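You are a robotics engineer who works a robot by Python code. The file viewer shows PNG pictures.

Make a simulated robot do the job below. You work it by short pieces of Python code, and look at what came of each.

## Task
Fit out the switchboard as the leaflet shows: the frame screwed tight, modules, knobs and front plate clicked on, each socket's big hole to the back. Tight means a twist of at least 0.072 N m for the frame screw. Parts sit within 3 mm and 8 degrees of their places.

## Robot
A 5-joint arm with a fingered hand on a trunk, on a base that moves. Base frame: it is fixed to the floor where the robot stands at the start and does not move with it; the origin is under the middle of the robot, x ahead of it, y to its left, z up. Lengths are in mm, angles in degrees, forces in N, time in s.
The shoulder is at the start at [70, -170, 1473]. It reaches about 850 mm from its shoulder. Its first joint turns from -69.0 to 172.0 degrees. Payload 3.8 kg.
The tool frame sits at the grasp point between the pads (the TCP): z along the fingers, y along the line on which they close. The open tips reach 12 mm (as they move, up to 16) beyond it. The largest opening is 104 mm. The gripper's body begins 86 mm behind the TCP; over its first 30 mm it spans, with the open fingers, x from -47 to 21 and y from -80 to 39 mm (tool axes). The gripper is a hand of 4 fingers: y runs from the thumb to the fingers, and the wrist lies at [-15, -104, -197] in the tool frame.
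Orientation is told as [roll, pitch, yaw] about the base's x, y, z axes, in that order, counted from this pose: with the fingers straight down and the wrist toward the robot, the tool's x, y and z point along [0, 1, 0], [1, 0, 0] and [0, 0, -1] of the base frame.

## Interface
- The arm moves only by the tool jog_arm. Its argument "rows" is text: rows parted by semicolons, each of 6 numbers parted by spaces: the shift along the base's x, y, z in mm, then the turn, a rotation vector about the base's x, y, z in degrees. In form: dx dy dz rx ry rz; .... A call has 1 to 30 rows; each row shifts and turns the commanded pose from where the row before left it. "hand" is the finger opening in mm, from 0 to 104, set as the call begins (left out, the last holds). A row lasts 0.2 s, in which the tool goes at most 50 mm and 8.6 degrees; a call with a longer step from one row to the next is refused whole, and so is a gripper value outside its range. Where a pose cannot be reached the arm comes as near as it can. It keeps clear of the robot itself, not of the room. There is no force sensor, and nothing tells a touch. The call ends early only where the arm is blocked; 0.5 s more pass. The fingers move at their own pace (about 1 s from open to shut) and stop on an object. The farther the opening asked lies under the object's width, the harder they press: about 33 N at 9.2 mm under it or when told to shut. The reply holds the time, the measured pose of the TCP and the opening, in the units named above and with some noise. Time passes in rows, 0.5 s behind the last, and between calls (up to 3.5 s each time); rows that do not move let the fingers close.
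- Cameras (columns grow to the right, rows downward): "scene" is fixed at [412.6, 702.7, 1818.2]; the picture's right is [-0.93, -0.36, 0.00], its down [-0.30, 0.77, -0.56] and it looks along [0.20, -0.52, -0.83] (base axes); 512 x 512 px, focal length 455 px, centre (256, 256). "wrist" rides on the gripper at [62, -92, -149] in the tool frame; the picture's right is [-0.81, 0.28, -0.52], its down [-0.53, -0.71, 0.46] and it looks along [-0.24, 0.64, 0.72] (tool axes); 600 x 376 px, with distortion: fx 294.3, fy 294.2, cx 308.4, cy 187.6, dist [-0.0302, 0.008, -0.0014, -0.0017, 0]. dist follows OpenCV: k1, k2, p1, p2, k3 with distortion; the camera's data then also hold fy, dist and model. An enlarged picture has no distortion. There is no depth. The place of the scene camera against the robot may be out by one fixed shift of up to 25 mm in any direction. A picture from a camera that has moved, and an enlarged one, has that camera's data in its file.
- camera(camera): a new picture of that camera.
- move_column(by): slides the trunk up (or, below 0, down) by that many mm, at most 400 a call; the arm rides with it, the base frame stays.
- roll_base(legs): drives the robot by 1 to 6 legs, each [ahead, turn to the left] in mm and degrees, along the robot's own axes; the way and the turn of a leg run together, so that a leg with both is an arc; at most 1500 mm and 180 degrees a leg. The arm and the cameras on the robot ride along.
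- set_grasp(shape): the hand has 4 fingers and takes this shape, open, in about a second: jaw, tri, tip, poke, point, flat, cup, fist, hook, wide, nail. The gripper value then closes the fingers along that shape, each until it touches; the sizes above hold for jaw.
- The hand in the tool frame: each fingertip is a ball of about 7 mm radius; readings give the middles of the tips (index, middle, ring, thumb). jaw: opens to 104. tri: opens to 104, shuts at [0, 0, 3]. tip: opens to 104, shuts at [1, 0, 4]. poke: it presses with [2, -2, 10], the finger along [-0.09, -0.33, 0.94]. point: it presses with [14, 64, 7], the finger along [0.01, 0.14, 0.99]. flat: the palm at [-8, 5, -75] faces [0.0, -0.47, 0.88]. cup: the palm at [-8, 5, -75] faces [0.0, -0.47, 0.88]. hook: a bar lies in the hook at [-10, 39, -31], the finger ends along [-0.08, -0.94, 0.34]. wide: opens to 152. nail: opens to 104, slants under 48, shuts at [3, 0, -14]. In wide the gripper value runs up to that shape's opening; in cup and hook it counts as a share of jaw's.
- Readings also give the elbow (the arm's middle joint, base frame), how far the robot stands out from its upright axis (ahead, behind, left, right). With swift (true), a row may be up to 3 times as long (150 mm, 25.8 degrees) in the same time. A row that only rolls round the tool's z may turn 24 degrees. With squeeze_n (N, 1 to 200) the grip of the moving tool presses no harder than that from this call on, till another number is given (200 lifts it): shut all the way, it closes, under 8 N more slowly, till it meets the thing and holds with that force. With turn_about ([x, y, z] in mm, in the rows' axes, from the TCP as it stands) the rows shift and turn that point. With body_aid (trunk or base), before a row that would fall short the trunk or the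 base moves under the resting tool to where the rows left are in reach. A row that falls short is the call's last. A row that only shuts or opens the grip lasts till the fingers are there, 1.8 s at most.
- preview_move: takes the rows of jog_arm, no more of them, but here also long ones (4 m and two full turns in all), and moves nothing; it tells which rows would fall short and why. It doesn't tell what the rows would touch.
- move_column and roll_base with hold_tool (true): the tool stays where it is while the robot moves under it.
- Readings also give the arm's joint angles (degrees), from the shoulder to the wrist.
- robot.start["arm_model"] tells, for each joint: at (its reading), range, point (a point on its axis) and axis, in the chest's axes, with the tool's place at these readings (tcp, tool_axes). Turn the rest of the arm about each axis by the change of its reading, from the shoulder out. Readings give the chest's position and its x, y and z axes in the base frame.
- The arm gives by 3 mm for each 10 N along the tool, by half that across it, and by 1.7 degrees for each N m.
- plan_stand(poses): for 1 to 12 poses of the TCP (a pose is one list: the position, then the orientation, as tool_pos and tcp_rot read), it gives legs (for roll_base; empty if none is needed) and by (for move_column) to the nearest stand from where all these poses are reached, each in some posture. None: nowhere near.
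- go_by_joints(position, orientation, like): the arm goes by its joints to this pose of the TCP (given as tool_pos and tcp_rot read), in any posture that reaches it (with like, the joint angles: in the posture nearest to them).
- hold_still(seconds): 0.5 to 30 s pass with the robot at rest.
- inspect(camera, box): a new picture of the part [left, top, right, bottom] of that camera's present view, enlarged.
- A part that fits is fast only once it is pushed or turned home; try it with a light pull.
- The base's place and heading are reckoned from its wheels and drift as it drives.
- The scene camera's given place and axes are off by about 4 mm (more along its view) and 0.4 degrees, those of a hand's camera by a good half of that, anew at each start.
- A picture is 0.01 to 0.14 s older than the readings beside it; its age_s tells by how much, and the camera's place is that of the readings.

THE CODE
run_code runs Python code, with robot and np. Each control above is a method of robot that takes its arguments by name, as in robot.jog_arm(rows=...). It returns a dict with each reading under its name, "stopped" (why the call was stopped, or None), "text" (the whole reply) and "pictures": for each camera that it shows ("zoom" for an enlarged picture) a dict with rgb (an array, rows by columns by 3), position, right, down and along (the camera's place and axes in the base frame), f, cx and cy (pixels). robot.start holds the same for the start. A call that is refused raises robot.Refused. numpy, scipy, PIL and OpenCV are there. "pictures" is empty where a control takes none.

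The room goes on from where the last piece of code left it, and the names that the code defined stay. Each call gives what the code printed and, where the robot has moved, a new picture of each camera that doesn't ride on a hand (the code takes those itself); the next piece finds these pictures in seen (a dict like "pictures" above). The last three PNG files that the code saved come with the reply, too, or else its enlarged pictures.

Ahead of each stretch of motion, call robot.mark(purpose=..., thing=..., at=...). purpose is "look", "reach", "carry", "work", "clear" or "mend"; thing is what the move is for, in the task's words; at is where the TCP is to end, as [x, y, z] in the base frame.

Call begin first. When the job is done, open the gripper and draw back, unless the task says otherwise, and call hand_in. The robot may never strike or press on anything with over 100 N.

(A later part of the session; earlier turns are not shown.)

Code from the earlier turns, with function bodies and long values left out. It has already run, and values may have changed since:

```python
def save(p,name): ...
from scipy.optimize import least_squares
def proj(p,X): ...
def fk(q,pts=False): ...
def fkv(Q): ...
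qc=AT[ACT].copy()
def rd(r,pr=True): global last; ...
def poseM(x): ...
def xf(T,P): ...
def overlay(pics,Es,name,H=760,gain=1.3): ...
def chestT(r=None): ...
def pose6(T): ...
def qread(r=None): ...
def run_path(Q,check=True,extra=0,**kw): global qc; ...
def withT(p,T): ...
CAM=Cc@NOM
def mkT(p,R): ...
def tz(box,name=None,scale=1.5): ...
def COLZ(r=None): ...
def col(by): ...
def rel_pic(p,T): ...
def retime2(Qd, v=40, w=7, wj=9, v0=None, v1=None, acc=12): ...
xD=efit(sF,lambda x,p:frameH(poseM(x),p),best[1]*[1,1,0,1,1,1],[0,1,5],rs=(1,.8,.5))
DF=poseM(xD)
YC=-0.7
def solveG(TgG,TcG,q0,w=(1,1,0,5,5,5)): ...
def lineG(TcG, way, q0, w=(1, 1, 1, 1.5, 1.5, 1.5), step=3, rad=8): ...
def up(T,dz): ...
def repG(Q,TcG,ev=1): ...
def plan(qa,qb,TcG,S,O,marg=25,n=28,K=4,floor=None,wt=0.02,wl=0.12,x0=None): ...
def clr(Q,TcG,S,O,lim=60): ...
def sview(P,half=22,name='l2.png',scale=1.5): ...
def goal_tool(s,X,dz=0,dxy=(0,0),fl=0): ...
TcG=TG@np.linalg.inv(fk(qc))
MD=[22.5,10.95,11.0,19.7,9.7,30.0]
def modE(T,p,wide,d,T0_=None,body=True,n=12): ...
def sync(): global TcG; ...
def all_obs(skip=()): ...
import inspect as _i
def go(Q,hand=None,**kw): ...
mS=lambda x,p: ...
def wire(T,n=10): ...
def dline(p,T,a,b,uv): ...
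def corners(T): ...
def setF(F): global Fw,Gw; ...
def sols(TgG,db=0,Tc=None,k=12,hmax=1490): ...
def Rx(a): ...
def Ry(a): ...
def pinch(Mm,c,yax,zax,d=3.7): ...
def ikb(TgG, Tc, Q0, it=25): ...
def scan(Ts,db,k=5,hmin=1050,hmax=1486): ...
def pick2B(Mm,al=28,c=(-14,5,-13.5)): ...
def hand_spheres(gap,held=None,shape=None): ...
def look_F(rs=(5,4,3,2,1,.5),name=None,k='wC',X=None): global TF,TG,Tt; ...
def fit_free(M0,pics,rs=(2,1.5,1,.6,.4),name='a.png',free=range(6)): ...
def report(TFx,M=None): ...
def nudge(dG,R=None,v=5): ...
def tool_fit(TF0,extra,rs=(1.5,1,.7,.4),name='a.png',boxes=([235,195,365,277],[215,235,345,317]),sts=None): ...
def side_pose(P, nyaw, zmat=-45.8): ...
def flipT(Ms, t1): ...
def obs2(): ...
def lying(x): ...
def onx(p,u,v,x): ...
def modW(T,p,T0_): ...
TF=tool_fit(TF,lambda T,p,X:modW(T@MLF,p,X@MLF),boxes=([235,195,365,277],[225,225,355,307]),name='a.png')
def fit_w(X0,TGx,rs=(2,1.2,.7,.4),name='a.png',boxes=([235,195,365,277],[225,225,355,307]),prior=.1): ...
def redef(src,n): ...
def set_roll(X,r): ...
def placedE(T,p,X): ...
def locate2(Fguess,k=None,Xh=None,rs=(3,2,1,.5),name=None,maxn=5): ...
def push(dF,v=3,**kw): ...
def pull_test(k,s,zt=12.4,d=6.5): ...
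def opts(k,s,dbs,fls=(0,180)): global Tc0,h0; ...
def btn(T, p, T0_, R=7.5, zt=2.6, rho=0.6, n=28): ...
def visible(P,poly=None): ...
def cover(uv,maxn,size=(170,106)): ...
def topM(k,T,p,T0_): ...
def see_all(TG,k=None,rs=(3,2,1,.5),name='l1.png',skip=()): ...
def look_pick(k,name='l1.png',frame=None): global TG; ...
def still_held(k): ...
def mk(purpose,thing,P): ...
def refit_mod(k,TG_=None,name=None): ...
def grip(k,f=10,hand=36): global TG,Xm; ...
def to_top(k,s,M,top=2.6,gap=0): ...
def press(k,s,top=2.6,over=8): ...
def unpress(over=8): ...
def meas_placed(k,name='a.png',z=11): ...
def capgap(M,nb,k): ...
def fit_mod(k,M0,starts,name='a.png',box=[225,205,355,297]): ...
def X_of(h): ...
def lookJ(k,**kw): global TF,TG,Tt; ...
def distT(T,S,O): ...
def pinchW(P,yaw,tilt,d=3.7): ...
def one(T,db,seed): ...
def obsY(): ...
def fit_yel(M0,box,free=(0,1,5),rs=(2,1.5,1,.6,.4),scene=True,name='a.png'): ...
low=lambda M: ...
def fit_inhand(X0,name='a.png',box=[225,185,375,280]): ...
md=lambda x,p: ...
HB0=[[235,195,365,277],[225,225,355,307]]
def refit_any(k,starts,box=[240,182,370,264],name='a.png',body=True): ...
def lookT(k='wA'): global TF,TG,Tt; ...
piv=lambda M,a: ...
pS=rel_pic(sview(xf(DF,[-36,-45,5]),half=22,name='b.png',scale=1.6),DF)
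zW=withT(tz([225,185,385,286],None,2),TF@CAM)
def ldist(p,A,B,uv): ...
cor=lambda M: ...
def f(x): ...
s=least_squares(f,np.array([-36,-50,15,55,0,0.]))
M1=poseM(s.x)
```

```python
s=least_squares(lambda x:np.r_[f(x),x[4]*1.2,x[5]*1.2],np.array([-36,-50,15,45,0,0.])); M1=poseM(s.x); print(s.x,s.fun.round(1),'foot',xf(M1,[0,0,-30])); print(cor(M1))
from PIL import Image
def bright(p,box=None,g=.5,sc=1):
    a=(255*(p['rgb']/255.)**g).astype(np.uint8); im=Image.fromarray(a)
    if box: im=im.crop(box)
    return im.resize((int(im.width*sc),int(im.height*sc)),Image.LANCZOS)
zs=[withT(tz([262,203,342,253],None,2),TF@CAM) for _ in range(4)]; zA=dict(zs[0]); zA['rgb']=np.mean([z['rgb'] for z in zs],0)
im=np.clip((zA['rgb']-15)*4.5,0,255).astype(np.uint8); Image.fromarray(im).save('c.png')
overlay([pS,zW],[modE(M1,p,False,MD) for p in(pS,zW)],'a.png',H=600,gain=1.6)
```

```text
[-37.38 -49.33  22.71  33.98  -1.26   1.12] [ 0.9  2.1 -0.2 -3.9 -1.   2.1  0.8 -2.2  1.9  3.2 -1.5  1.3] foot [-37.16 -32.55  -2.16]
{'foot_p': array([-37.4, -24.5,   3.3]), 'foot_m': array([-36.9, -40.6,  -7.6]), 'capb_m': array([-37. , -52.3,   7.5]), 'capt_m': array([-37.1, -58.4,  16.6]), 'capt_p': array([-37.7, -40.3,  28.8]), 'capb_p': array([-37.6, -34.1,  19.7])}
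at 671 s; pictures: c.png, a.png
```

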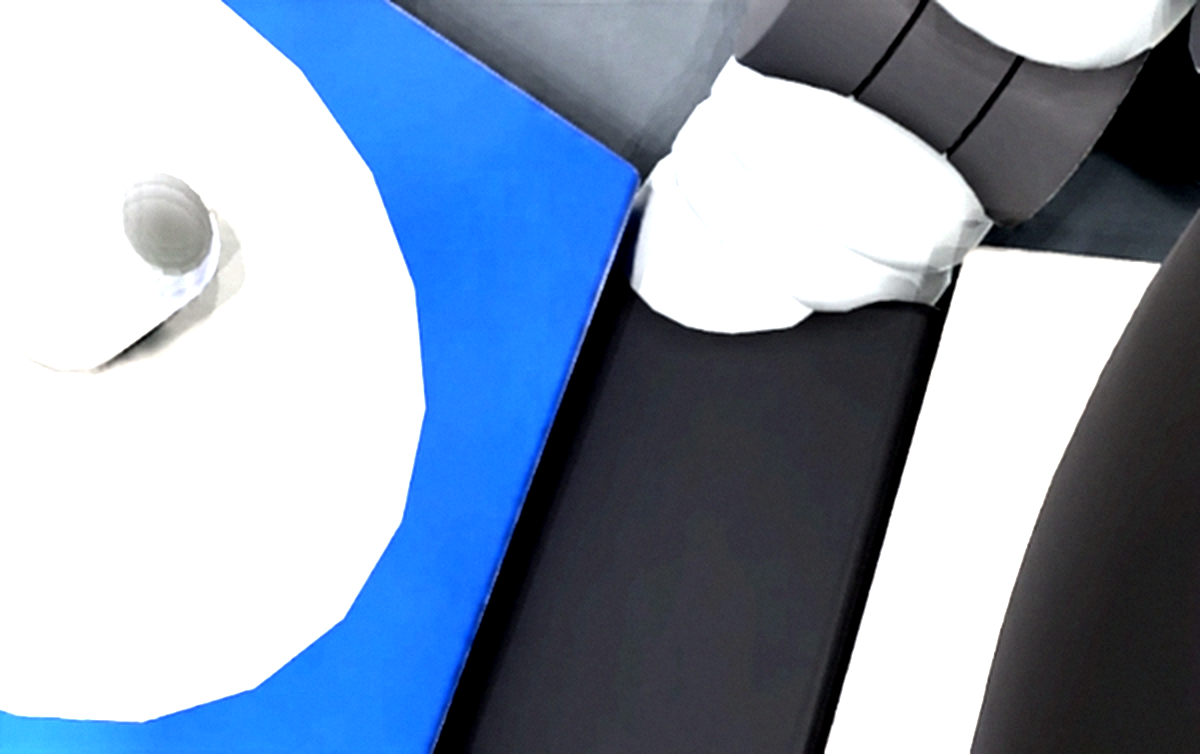

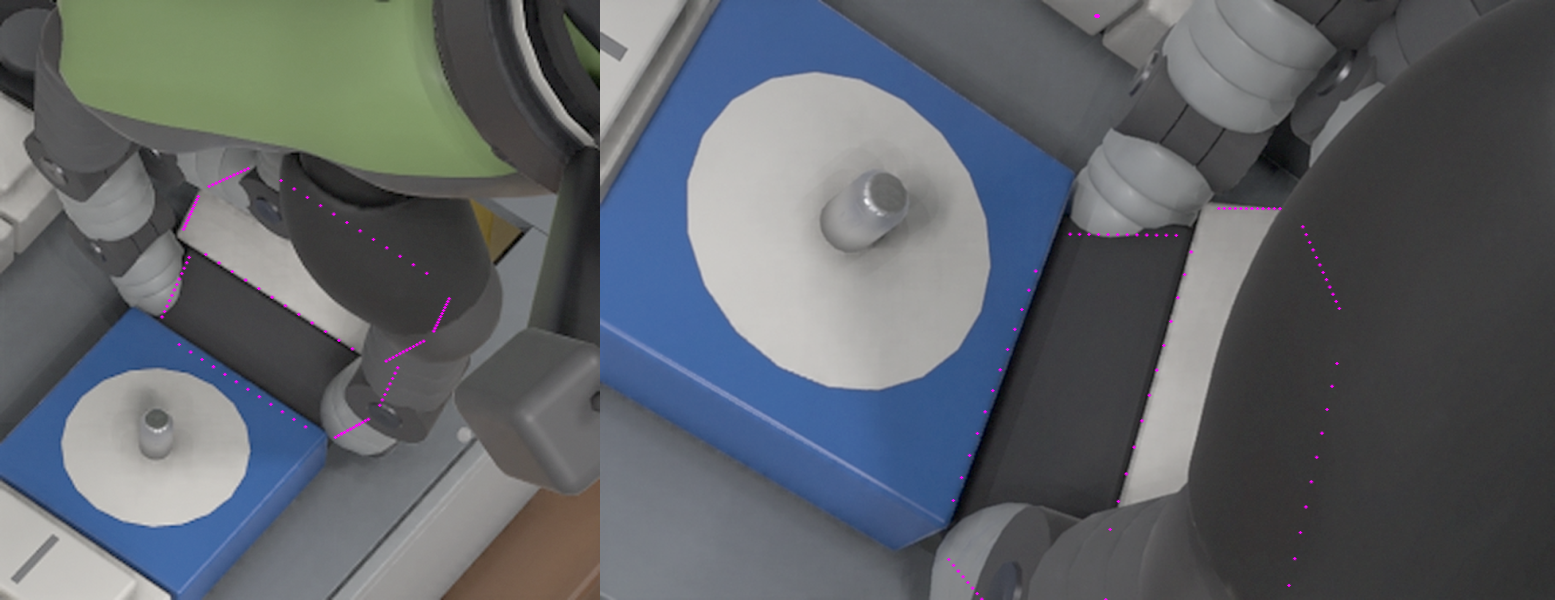

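```python
rd(robot.jog_arm(rows='0 0 0 0 0 0; 0 0 0 0 0 0',hand=54)); lookT()
pS=rel_pic(sview(xf(DF,[-36,-45,5]),half=22,name='b.png',scale=1.6),DF); zW=withT(tz([225,185,385,286],None,2),TF@CAM); save(zW,'c.png')
sync(); Tc0=TcG.copy(); h0=COLZ()
for db in(0,30,60,90):
    print(db,' | '.join('%d: %s'%(t,one(DF@pinchW([-36,-45,20],0,t),db,[-10-t*.8-db*.2,38,105,-97+t,97+t*1.2])) for t in(-20,-15,-10,0,10,15,20,25,30)))
```

```text
t 671.8 tcp [592.1, 94.6, 865.7] [-2.9, -0.4, -16.7] gap 54.1 q [  -7.8   37.5  104.9 -101.9   94.1] base [59.0, -124.4, 74.6] chest [60.1, -122.7, 1336.4]  
frame fit [ 0.34  0.18  0.5  -0.01 -0.1  -0.03] inl [390, 388, 384]
TF [-34.28 -30.58  10.74  -2.78  -0.31   0.38] [[0.1, 34.0, 3.6], [-8.7, -3.7, -48.3], [-25.7, -7.9, -55.6], [-0.2, -35.6, 1.6]]
0 -20: - | -15: - | -10: [  -5   37  105 -110   88] h1338 m5 | 0: [-12  38 106 -97  99] h1366 m17 | 10: [-20  41 110 -88 110] h1363 m26 | 15: [-24  44 114 -85 117] h1351 m30 | 20: [-28  49 118 -82 125] h1333 m26 | 25: [-34  55 122 -81 136] h1308 m21 | 30: [-41  66 127 -80 151] h1277 m16
30 -20: - | -15: [  -8   37  104 -111   87] h1349 m3 | -10: [ -11   37  104 -104   92] h1369 m10 | 0: [-18  38 107 -93 103] h1384 m21 | 10: [-26  43 112 -86 115] h1372 m29 | 15: [-31  47 116 -83 123] h1356 m27 | 20: [-36  53 121 -81 133] h1332 m22 | 25: [-44  64 126 -80 148] h1302 m17 | 30: -
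60 -20: [ -11   37  104 -113   86] h1358 m1 | -15: [ -14   37  104 -106   91] h1378 m8 | -10: [ -17   37  105 -100   96] h1392 m14 | 0: [-24  39 108 -90 106] h1397 m24 | 10: [-33  46 115 -83 120] h1376 m29 | 15: [-38  51 119 -81 130] h1355 m24 | 20: [-45  61 125 -80 143] h1326 m19 | 25: - | 30: -
90 -20: [ -16   37  104 -108   89] h1385 m6 | -15: [ -19   37  104 -102   94] h1400 m13 | -10: [-22  37 105 -96  99] h1408 m18 | 0: [-30  41 110 -87 110] h1405 m27 | 10: [-40  49 118 -81 126] h1375 m26 | 15: [-47  57 123 -80 139] h1347 m19 | 20: [-59  75 130 -79 163] h1311 m6 | 25: - | 30: -
at 672 s; pictures: scene, b.png, c.png
```

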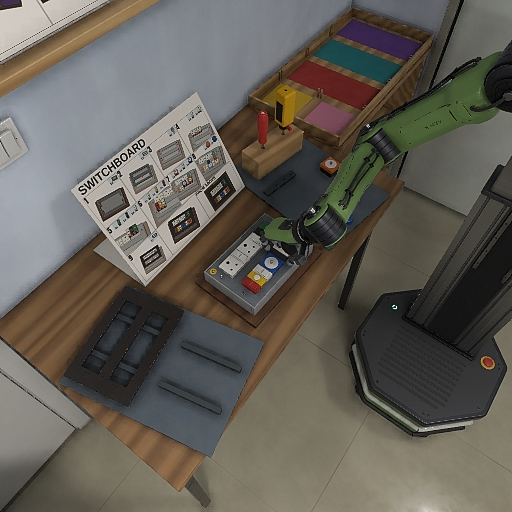

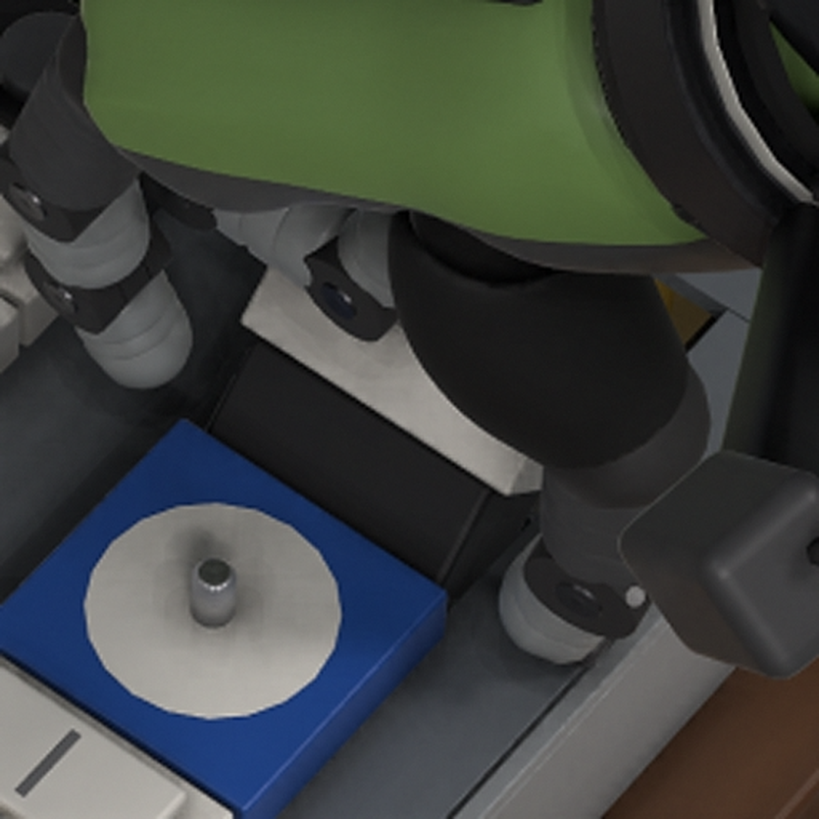

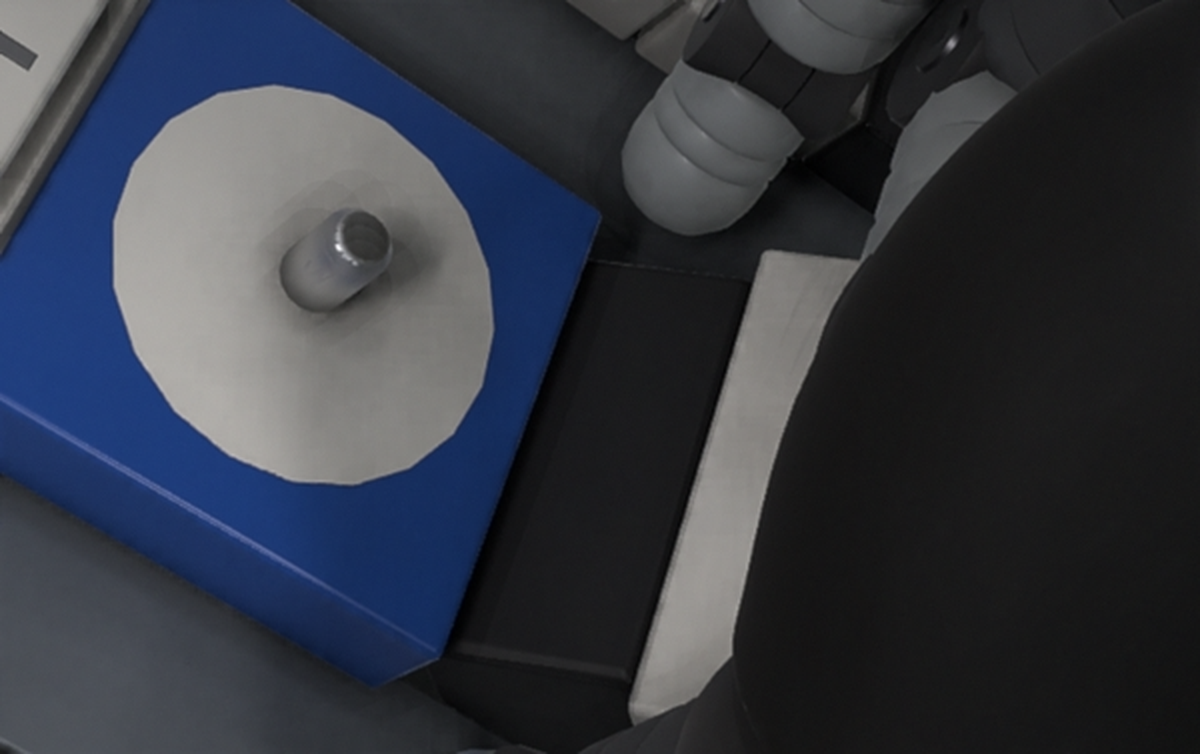

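```python
def f(x):
    M=poseM(x); C=xf(M,np.array([[22.3,10.8,-10.8],[22.3,10.8,-.2],[-22.3,10.8,-10.8],[19.5,9.5,-11],[19.5,9.5,-30],[-19.5,9.5,-11],[-19.5,9.5,-30]])); a=proj(pS,C); b=proj(zW,C)
    ld=lambda A,B,uv:float(np.cross((B-A)/np.linalg.norm(B-A),np.array(uv,float)-A))
    return np.r_[a[0]-[243,322],a[2]-[505,493],ld(a[0],a[1],(270,268)),(b[0]-[765,254])*.6,(b[2]-[633,712])*.4,ld(b[0],b[1],(858,261))*.6,[ld(b[3],b[4],u)*.6 for u in((748,282),(594,262))],[ld(b[5],b[6],u)*.6 for u in((626,675),(454,648))],[ld(a[5],a[6],u) for u in((484,492),(443,577))],[ld(a[3],a[4],u) for u in((250,348),(214,426))]]
s=least_squares(f,np.array([-36,-50,20,35,0,0.])); M1=poseM(s.x); print(s.x,s.fun.round(1)); print(cor(M1))
HB=[[250,190,380,272],[242,212,372,294]]
M=fitF('wA',[M1,piv(M1,2),piv(M1,-2)],rs=(1,.7,.5,.4)); print(cor(M))
```

```text
[-37.09 -49.02  20.76  45.58   2.    -0.83] [-1.8 -0.9  0.8 -1.   1.  -0.  -1.9 -1.  -2.8 -0.5  0.8  1.5  1.4 -0.9  2.7 -1.1  2.9 -1.3]
{'foot_p': array([-37.2, -20.8,   6.7]), 'foot_m': array([-37.9, -34.4,  -7.2]), 'capb_m': array([-37.6, -48.8,   5.2]), 'capt_m': array([-37.5, -56.7,  12.9]), 'capt_p': array([-36.7, -41.4,  28.6]), 'capb_p': array([-36.9, -33.5,  20.9])}
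111 [-36.16 -49.61  18.79  47.26  -0.75   0.66] foot [-36.15 -27.57  -1.57] sd [0.2  0.42 0.14 0.35 0.17 0.66]
110 [-36.3  -49.46  19.04  47.31  -0.37   0.43] foot [-36.34 -27.41  -1.3 ] sd [0.17 0.37 0.15 0.39 0.16 0.57]
{'foot_p': array([-36.3, -21. ,   5.6]), 'foot_m': array([-36. , -34.2,  -8.7]), 'capb_m': array([-36. , -49. ,   3.3]), 'capt_m': array([-36. , -57. ,  10.7]), 'capt_p': array([-36.4, -42.2,  26.8]), 'capb_p': array([-36.4, -34.1,  19.4])}
at 672 s; pictures: a.png
```

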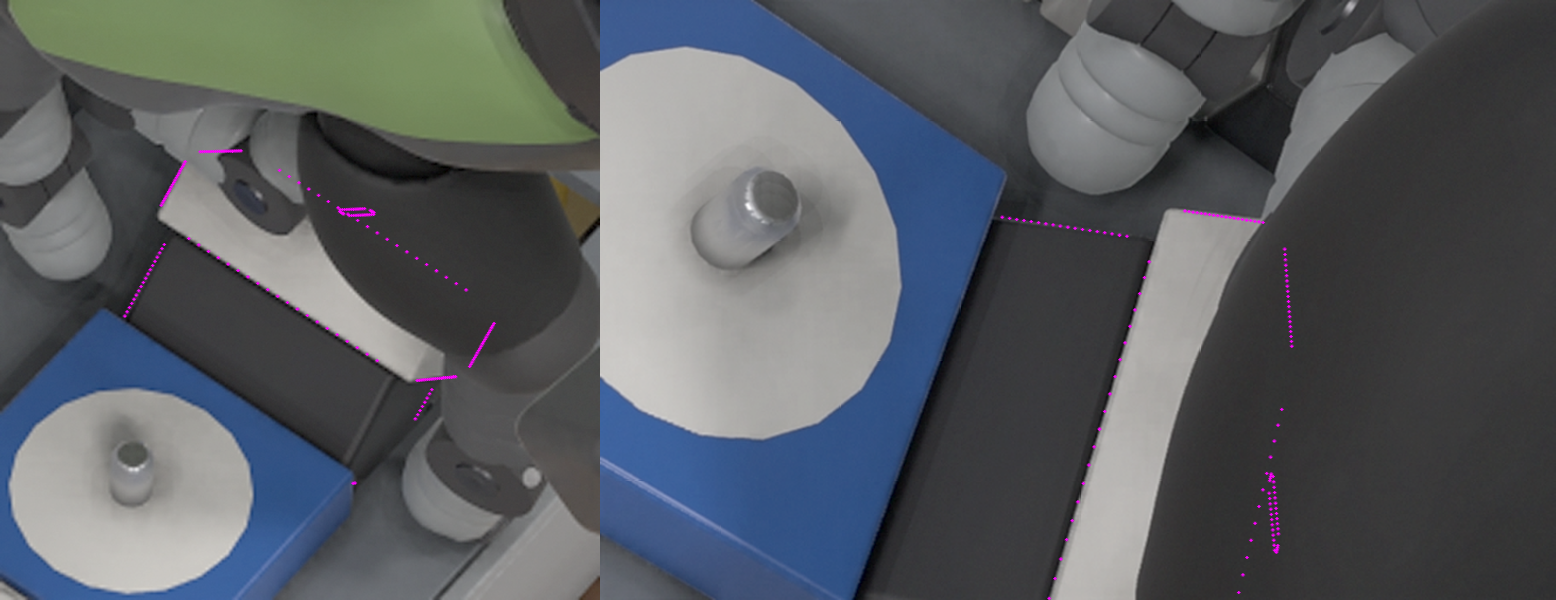

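```python
MW=M.copy(); sync(); Pc=xf(MW,[0,0,-6]); print(Pc)
Tp3=DF@pinchW(Pc,0.3,30); q3,e=solveG(Tp3,TcG,np.array([-41,66,127,-80,151.])); print(q3,e)
O=all_obs(skip=('wA',)); cw=xf(DF@MW,[0,0,-8]); O['wA']=([cw[0],cw[1],12],[22.5,15,15],xD[5]); S=hand_spheres(56)
A=TcG@fk(qc); Qa=lineG(TcG,[up(A,26)],qc,step=2); Qb=plan(Qa[-1],q3,TcG,S,O,marg=15,wt=0); repG(Qb,TcG,10); clr(Qb,TcG,S,O,25)
print({j:round(v,1) for j,v in distT(Tp3,S,O).items() if v<25})
X3=np.linalg.inv(Tp3)@DF@MW
for db in(50,70,90,110):
    Tg=goal_tool('F5',X3,dz=18); print(db,pose6(np.linalg.inv(DF)@Tg),one(Tg,db,[-15,37,104,-105,90]))
print({j:round(v,1) for j,v in distT(goal_tool('F5',X3,dz=5),hand_spheres(40),all_obs(skip=('wA',))).items() if v<15})
```

```text
[-36.16 -45.2   14.71]
[-41.64  66.89 127.52 -79.44 151.66] [ -0.   -0.  -63.8  -0.   -0.    0. ]
[  -7.   39.  109. -107.   94.] [-43. -33.  37.] [-3.1 -1.9 -2.8]
[ -11.   42.  116. -107.  100.] [-48. -39.  58.] [ 2.4 -4.  -3.3]
[ -16.   45.  120. -104.  108.] [-47. -43.  68.] [ 7.6 -5.4 -3.3]
[-21.  48. 122. -99. 115.] [-44. -46.  69.] [12.5 -5.8 -3.4]
[-25.  51. 124. -95. 122.] [-44. -47.  71.] [17.2 -5.2 -3.8]
[-29.  54. 126. -91. 129.] [-46. -48.  76.] [21.4 -4.2 -4. ]
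[-34.  58. 127. -87. 137.] [-46. -49.  79.] [24.8 -3.2 -3.4]
[-38.  63. 127. -83. 144.] [-45. -50.  80.] [27.5 -1.8 -2.8]
[-42.  67. 128. -79. 152.] [-46. -50.  82.] [30.   0.  -2.8]
[-42.  67. 128. -79. 152.] [-46. -50.  82.] [30.   0.  -2.8]
{'box': 18, 'psA': 19, 'pwC': 16, 'pblk': 21, 'pblu': 9, 'wA': 2}
{'box': 2.0, 'psA': 18.7, 'pwC': 7.5, 'pblk': 7.6, 'pgrn': 16.6, 'pblu': 16.2, 'wA': 3.8}
50 [-36.67 -32.64  26.54 -17.27   0.24  -0.79] [  -8   37  103 -112   86] h1356 m2
70 [-36.67 -32.64  26.54 -17.27   0.24  -0.79] [ -12   36  103 -109   89] h1377 m6
90 [-36.67 -32.64  26.54 -17.27   0.24  -0.79] [ -15   36  103 -106   91] h1394 m9
110 [-36.67 -32.64  26.54 -17.27   0.24  -0.79] [ -19   36  102 -103   93] h1408 m12
{'box': -2.6, 'psA': 13.3, 'pwC': 11.0, 'pblu': 2.6}
at 672 s; pictures: none, as the robot has not moved
```

```python
mk('mend','white switch',Tp3[:3,3])
go(np.vstack([Qa,Qb[1:]]),hand=57,v=26,w=8,v0=6,v1=7); col(-42)
TG=up(TcG,-42)@fk(qread()); sync(); Xm=np.linalg.inv(np.linalg.inv(DF)@TG)@MW
look_F(rs=(5,4,3,2,1,.5),name='l1.png')
w=robot.camera(camera='wrist')['pictures']['wrist']; uv=proj(withT(w,TF@CAM),xf(MW,np.array([[0,0,-8.],[0,0,-9]])))[0]; print(uv); HB=[[int(uv[0]-70),int(uv[1]-55),int(uv[0]+60),int(uv[1]+27)],[int(uv[0]-75),int(uv[1]-30),int(uv[0]+55),int(uv[1]+52)]]
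M=fitF('wA',[MW,piv(MW,2),piv(MW,-2)]); print(cor(M))
```

```text
t 675.2 tcp [584.8, 78.7, 936.2] [29.7, -0.3, -17.1] gap 56.2 q [-41.3  66.4 127.6 -80.  151.2] base [59.0, -124.4, 74.6] chest [60.9, -122.4, 1336.4]  
   cmd [584.89  78.82 936.27  29.85  -0.21 -16.8 ] dq [ 0.34 -0.49  0.08 -0.56 -0.46]
t 676.3 tcp [585.5, 79.7, 894.7] [29.9, -0.3, -16.9] gap 56.2 q [-41.7  66.9 127.7 -79.9 151.7] base [59.0, -124.4, 74.6] chest [61.3, -120.5, 1294.1]  
frame fit [-0.72 -0.34 -0.38  0.24  0.11 -0.12] inl [690, 690, 687]
TF [-36.81 -47.63  40.36  29.64  -0.17   0.1 ]
[300.08 263.04]
274 [-36.28 -49.66  19.51  44.21  -0.66   0.02] foot [-36.04 -28.74  -1.99] sd [0.04 0.06 0.05 0.16 0.1  0.14]
266 [-36.29 -49.66  19.52  44.19  -0.67   0.02] foot [-36.04 -28.75  -1.99] sd [0.04 0.06 0.05 0.18 0.1  0.14]
{'foot_p': array([-36.1, -21.8,   4.8]), 'foot_m': array([-36. , -35.7,  -8.8]), 'capb_m': array([-36.1, -49.8,   4. ]), 'capt_m': array([-36.2, -57.5,  11.9]), 'capt_p': array([-36.4, -41.8,  27.1]), 'capb_p': array([-36.3, -34.1,  19.3])}
at 676 s; pictures: scene, l1.png, a.png
```

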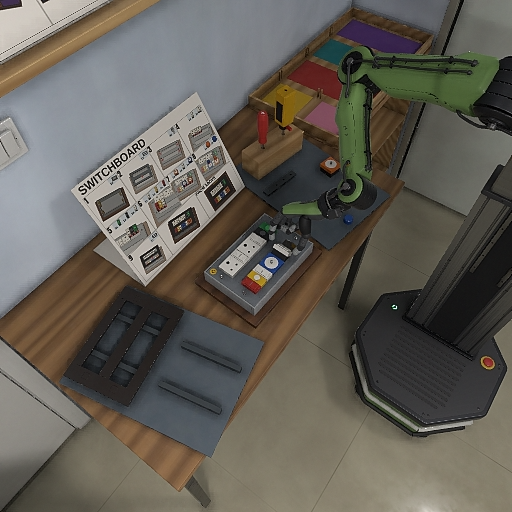

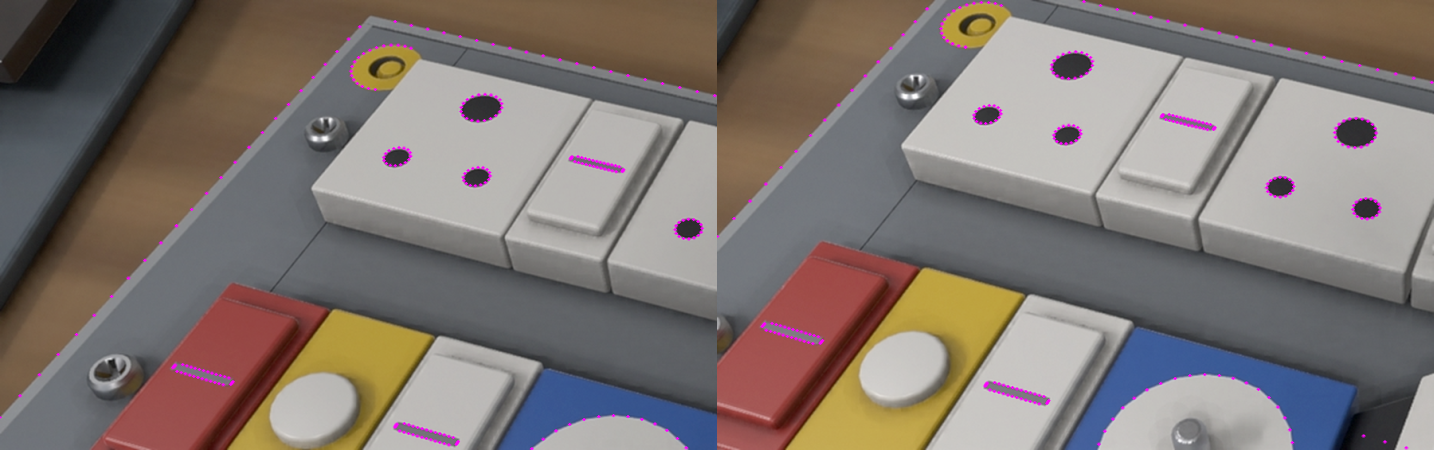

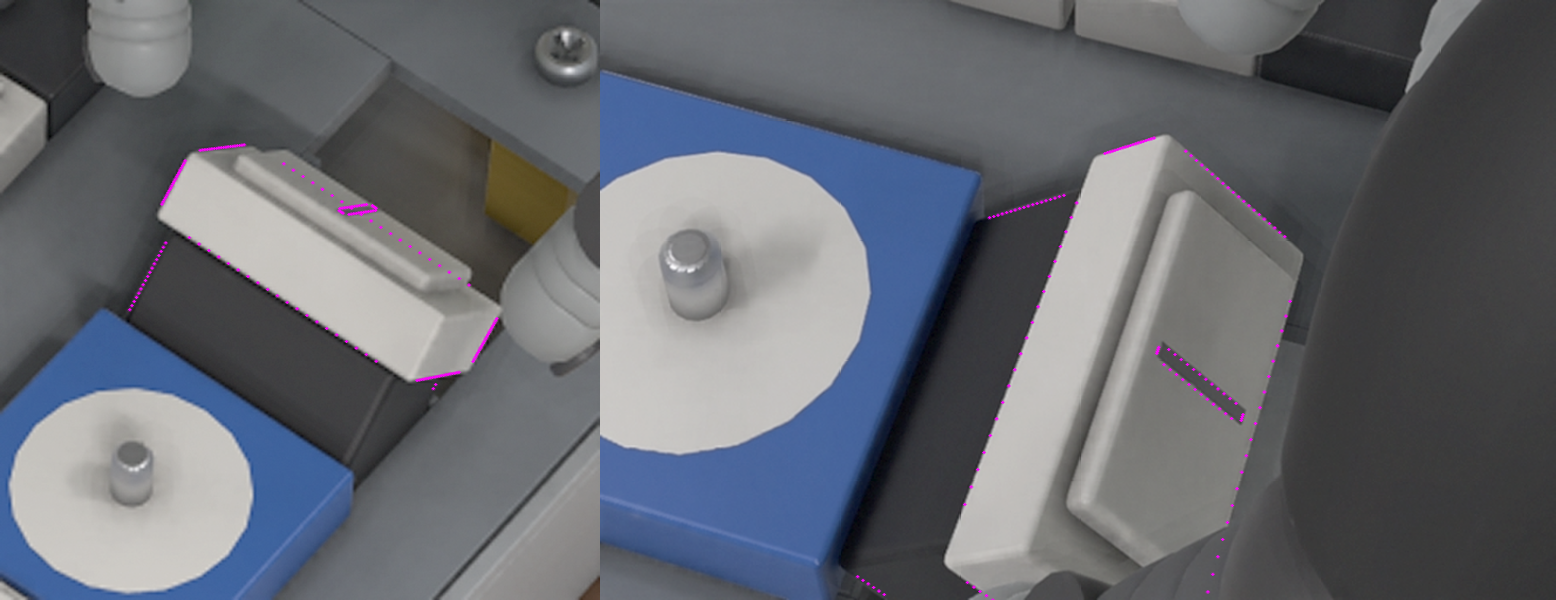

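```python
MW=M.copy(); sync(); col(-22.2); TG=up(TcG,-22.2)@fk(qread()); sync(); look_F(rs=(3,2,1,.5))
HB=[list(b) for b in HB0]; M=fitF('wA',[MW]); MW=M.copy()
print('tips in module',xf(np.linalg.inv(MW)@TF,np.array([[0,27,4.2],[0,-28,3.1]])).round(1))
```

```text
t 677.2 tcp [585.1, 77.7, 872.5] [29.9, -0.3, -16.9] gap 56.2 q [-41.6  66.7 127.4 -79.6 151.6] base [59.0, -124.4, 74.6] chest [61.9, -120.8, 1273.6]  
frame fit [ 0.56 -1.92 -0.95  0.03  0.04 -0.14] inl [619, 614, 597]
TF [-35.91 -47.31  17.8   29.69  -0.15   0.06]
225 [-36.25 -49.61  19.4   44.62  -0.23  -0.13] foot [-36.12 -28.54  -1.96] sd [0.03 0.04 0.04 0.15 0.08 0.13]
tips in module [[ 27.3  -0.5  -6.9]
 [-27.7  -0.3  -5.7]]
at 677 s; pictures: scene, a.png
```

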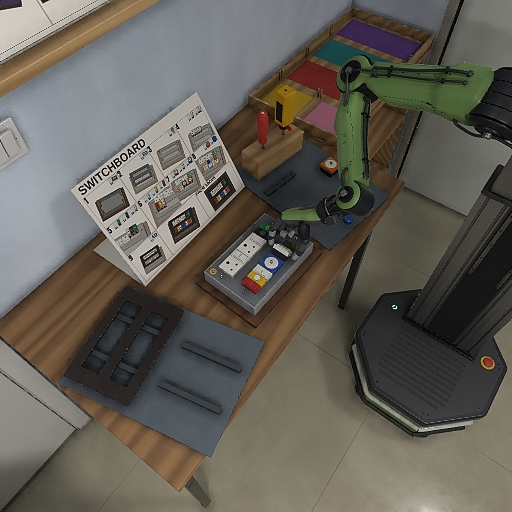

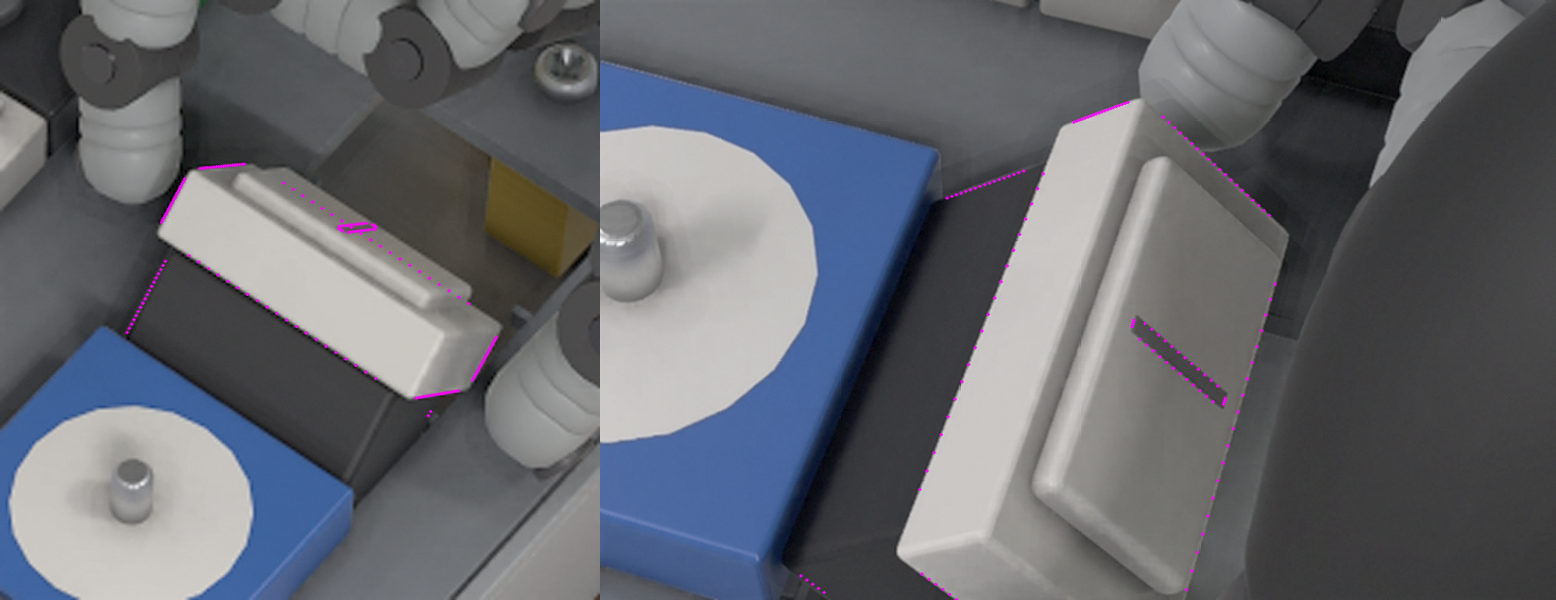

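```python
rd(robot.jog_arm(rows='0 0 0 0 0 0; 0 0 0 0 0 0',hand=30,squeeze_n=4)); print(last['fingertips']); look_F(rs=(2,1,.5)); MW=fitF('wA',[MW],name='b.png')
PT=np.array([0,-YC,3.7]); Xm=np.linalg.inv(TF)@MW
def arc(th0,th1,z0,z1,tilt,n=8,push_=0):
    sync(); P0=xf(TF,PT); pos=lambda th,zf:np.array([-9.7*np.cos(np.radians(th))-23.7*np.sin(np.radians(th)),zf-9.7*np.sin(np.radians(th))+23.7*np.cos(np.radians(th))]); W=[]
    for t in np.linspace(0,1,n+1)[1:]:
        d=pos(th0+(th1-th0)*t,z0+(z1-z0)*t)-pos(th0,z0); W.append(DF@pinchW([P0[0],P0[1]+d[0]+push_*t,P0[2]+d[1]],0,tilt))
    Qd=lineG(TcG,W,qc,step=.5,rad=.3); print('end',pose6(np.linalg.inv(DF)@TcG@fk(Qd[-1]))); run_path(retime2(Qd,v=2.2,w=2,v0=1.5,v1=1.5))
arc(44.5,28,4.8,4.5,28.5)
look_F(rs=(3,2,1,.5)); print(last['fingertips']); Pp=xf(np.linalg.inv(Xm),PT)
M=fitF('wA',[piv(TF@Xm,a) for a in(-14,-10,-6,-2,2)]+[mkT(np.array([0,-1.5,0.]),np.eye(3))@piv(TF@Xm,a) for a in(-10,-6,-2)]); print(cor(M)); print('tips in module',xf(np.linalg.inv(M)@TF,np.array(last['fingertips'])[[0,3]]).round(1))
```

```text
t 678.5 tcp [585.5, 77.9, 872.1] [29.9, -0.3, -16.9] gap 42.1 q [-41.6  66.7 127.4 -79.6 151.5] base [59.0, -124.4, 74.6] chest [62.4, -120.6, 1273.6]  
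[[0.2, 26.2, 4.4], [-8.7, -4.2, -54.5], [-24.6, -6.5, -61.2], [0.1, -29.2, 2.5]]
frame fit [-0.05 -0.12 -0.11  0.05  0.12  0.02] inl [576, 569, 562]
TF [-35.53 -46.97  17.46  29.64  -0.22   0.03]
193 [-36.3  -49.97  19.43  45.81  -0.16  -0.11] foot [-36.2  -28.46  -1.48] sd [0.04 0.04 0.04 0.16 0.09 0.15]
Traceback (most recent call last):
  File "code472", line 8, in <module>
    arc(44.5,28,4.8,4.5,28.5)
    ~~~^^^^^^^^^^^^^^^^^^^^^^
  File "code472", line 4, in arc
    sync(); P0=xf(TF,PT); pos=lambda th,zf:np.array([-9.7*np.cos(np.radians(th))-23.7*np.sin(np.radians(th)),zf-9.7*np.sin(np.radians(th))+23.7*np.cos(np.radians(th))]); W=[]
    ~~~~^^
  File "code204", line 4, in sync
    resync(); TcG=TG@np.linalg.inv(fk(qc)); return TcG
                                   ~~^^^^
  File "code11", line 10, in fk
    P.append(T[:3,:3]@PT[i]+T[:3,3])
             ~~~~~~~~^~~~~~
ValueError: matmul: Input operand 1 does not have enough dimensions (has 0, gufunc core with signature (n?,k),(k,m?)->(n?,m?) requires 1)
at 679 s; pictures: scene, b.png
```

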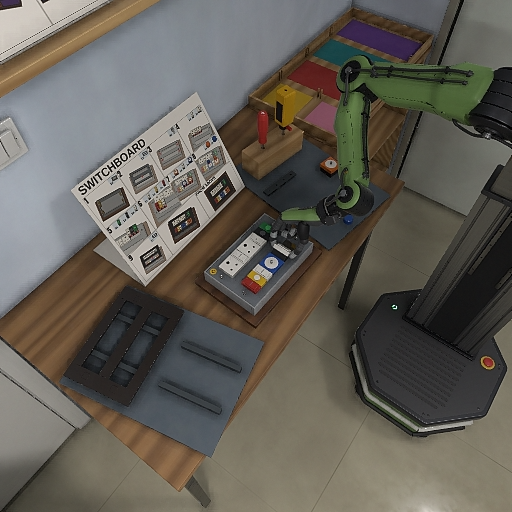

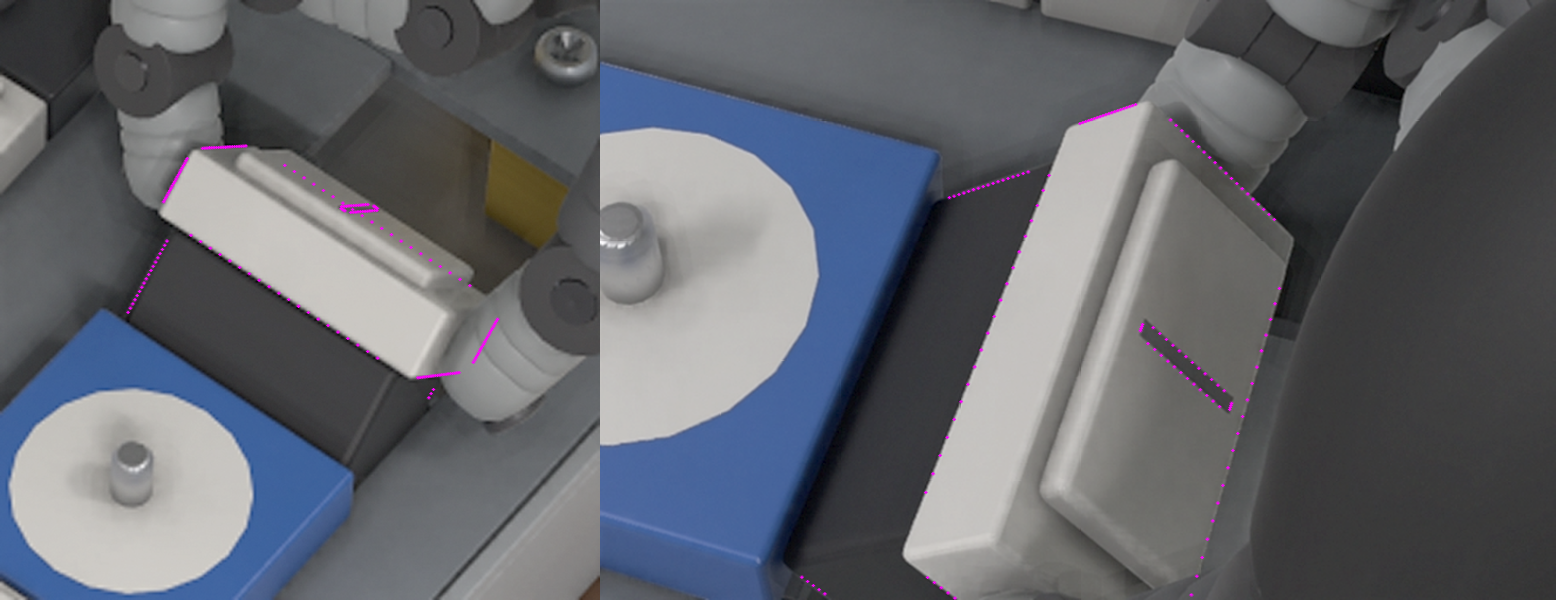

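```python
import types,dis
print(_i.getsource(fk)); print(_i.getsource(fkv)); print(robot.start['arm_model'])
used={}
def gl(code):
    s={i.argval for i in dis.get_instructions(code) if i.opname=='LOAD_GLOBAL'}
    for c in code.co_consts:
        if isinstance(c,types.CodeType): s|=gl(c)
    return s
for n,v_ in list(globals().items()):
    if isinstance(v_,types.FunctionType) and v_.__globals__ is globals():
        for g in gl(v_.__code__):
            if g in globals() and not isinstance(globals()[g],(types.FunctionType,types.ModuleType,type)): used.setdefault(g,[]).append(n)
print({g:u_[:3] for g,u_ in used.items()})
import linecache
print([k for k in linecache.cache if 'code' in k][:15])
```

```text
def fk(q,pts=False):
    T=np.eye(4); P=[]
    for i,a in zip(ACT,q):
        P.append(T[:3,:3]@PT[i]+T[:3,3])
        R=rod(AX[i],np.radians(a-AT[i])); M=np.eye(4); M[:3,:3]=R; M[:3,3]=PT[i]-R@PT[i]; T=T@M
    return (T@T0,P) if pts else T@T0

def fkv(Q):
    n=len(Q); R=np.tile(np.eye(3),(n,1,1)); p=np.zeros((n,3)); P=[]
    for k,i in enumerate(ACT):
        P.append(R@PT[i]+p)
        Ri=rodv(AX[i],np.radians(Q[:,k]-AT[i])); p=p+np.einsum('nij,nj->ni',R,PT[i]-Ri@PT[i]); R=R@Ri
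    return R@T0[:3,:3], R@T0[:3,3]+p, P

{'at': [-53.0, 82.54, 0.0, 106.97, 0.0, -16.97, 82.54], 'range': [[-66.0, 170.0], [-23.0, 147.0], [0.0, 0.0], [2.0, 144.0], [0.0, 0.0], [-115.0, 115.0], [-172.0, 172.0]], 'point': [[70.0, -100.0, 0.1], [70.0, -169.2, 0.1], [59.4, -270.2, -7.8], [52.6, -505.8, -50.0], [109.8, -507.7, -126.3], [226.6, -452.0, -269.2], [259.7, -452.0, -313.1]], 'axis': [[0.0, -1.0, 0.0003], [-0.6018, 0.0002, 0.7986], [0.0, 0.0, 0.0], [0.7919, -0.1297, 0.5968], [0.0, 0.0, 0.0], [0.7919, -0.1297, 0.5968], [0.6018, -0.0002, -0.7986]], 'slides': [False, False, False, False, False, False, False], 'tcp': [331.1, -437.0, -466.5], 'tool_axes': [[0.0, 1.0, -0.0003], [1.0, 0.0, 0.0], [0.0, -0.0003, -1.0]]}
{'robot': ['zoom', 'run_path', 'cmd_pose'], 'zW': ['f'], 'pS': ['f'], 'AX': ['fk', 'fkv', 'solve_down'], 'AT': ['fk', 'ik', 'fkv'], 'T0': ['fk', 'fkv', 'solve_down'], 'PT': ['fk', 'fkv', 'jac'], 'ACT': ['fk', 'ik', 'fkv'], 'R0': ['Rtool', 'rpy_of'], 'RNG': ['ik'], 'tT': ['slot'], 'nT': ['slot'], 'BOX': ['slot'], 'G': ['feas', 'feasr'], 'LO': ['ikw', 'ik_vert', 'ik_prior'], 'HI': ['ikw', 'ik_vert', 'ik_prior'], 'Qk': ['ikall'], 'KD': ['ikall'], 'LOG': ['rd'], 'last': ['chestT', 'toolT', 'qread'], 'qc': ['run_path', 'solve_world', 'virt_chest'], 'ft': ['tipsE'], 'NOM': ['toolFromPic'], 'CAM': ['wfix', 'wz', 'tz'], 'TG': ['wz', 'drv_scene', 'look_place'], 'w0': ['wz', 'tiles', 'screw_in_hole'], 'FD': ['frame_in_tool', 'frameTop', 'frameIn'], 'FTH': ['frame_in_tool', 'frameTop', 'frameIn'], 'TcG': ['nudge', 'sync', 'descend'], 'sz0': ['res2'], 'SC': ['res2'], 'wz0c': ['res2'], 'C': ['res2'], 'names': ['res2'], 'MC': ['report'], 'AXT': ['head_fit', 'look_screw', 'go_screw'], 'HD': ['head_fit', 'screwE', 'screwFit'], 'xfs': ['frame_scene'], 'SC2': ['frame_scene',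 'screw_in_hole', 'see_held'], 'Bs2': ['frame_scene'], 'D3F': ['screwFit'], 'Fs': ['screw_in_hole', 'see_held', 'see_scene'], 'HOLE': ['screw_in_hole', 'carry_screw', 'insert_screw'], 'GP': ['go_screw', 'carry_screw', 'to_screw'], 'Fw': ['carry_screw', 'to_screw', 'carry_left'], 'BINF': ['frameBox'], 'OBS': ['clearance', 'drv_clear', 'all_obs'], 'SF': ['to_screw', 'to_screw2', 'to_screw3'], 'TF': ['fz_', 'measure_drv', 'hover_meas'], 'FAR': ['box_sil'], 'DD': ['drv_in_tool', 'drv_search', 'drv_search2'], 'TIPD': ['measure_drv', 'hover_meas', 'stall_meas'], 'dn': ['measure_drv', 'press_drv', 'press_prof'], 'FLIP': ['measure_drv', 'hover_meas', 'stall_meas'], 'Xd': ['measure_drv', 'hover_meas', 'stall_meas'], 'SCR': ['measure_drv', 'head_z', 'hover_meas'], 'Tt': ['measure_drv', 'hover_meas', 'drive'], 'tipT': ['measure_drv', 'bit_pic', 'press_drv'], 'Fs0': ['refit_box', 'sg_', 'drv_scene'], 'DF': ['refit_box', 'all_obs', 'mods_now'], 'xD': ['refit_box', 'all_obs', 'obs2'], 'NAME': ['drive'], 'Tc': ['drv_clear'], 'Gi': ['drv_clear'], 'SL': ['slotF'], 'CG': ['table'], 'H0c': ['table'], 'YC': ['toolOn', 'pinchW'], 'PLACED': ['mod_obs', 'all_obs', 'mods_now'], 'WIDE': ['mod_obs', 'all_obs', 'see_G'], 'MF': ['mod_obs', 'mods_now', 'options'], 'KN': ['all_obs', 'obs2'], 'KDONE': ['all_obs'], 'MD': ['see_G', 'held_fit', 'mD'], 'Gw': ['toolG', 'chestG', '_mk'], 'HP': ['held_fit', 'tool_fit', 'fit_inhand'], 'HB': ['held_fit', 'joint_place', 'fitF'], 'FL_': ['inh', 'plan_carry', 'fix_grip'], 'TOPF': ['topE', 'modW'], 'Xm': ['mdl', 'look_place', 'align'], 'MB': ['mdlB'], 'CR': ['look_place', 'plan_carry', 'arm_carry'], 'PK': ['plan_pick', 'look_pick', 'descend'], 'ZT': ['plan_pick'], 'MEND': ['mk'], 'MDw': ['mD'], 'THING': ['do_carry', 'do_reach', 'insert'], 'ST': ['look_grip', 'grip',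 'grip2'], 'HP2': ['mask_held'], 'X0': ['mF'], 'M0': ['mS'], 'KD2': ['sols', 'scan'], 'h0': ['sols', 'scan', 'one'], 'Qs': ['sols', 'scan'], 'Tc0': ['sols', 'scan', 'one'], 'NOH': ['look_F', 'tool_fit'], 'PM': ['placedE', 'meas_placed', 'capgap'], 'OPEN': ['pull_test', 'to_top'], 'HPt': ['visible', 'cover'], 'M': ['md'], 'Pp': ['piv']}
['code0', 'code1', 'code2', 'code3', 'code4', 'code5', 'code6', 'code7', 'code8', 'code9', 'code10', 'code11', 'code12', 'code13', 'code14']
at 679 s; pictures: none, as the robot has not moved
```

```python
PT=np.array(robot.start['arm_model']['point']); print(pose6(chestT()@fk(qread())),last['tool_pos'])
PIN=np.array([0,-YC,3.7])
def arc(th0,th1,z0,z1,tilt,n=8,push_=0):
    sync(); P0=xf(TF,PIN); pos=lambda th,zf:np.array([-9.7*np.cos(np.radians(th))-23.7*np.sin(np.radians(th)),zf-9.7*np.sin(np.radians(th))+23.7*np.cos(np.radians(th))]); W=[]
    for t in np.linspace(0,1,n+1)[1:]:
        d=pos(th0+(th1-th0)*t,z0+(z1-z0)*t)-pos(th0,z0); W.append(DF@pinchW([P0[0],P0[1]+d[0]+push_*t,P0[2]+d[1]],0,tilt))
    Qd=lineG(TcG,W,qc,step=.5,rad=.3); print('end',pose6(np.linalg.inv(DF)@TcG@fk(Qd[-1]))); run_path(retime2(Qd,v=2.2,w=2,v0=1.5,v1=1.5))
assert np.linalg.norm((chestT()@fk(qread()))[:3,3]-last['tool_pos'])<6
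arc(45,28,5,4.7,28.5)
look_F(rs=(3,2,1,.5)); print(last['fingertips']); Pp=xf(np.linalg.inv(Xm),PIN)
M=fitF('wA',[piv(TF@Xm,a) for a in(-14,-10,-6,-2,2)]+[mkT(np.array([0,-1.5,0.]),np.eye(3))@piv(TF@Xm,a) for a in(-10,-6,-2)]); print(cor(M)); print('tips in module',xf(np.linalg.inv(M)@TF,np.array(last['fingertips'])[[0,3]]).round(1))
```

```text
[586.98  79.43 872.63  29.69  -0.3  -17.01] [585.5, 77.9, 872.1]
end [-35.78 -43.06  23.31  29.48  -1.22   0.01]
t 679.6 tcp [586.2, 82.7, 876.4] [29.6, -1.1, -17.1] gap 41.3 q [-40.   65.9 127.9 -81.3 149.7] base [59.0, -124.4, 74.6] chest [62.2, -120.9, 1273.6]  
   cmd [587.77  82.98 878.62  29.54  -1.32 -17.04] dq [ 0.06 -0.13 -0.05  0.16  0.13]
frame fit [-0.16  1.32  1.7   0.08  0.01  0.15] inl [627, 615, 596]
TF [-36.47 -43.34  23.46  29.57  -1.01  -0.01]
[[0.2, 26.2, 4.4], [-9.2, -3.9, -54.9], [-25.2, -6.6, -61.8], [-1.1, -28.7, 3.5]]
174 [-37.01 -45.75  25.69  32.47  -1.36   0.16] foot [-36.45 -29.64   0.39] sd [0.04 0.06 0.05 0.29 0.12 0.13]
173 [-37.01 -45.74  25.72  32.34  -1.32   0.14] foot [-36.47 -29.69   0.38] sd [0.04 0.07 0.05 0.3  0.12 0.14]
{'foot_p': array([-36.6, -21.5,   5.6]), 'foot_m': array([-36.3, -37.8,  -4.8]), 'capb_m': array([-36.6, -49.1,  10.5]), 'capt_m': array([-36.8, -55. ,  19.8]), 'capt_p': array([-37.2, -36.5,  31.6]), 'capb_p': array([-37. , -30.6,  22.3])}
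tips in module [[ 26.7   0.7  -7.7]
 [-28.2  -0.3  -6.5]]
at 680 s; pictures: scene, a.png
```

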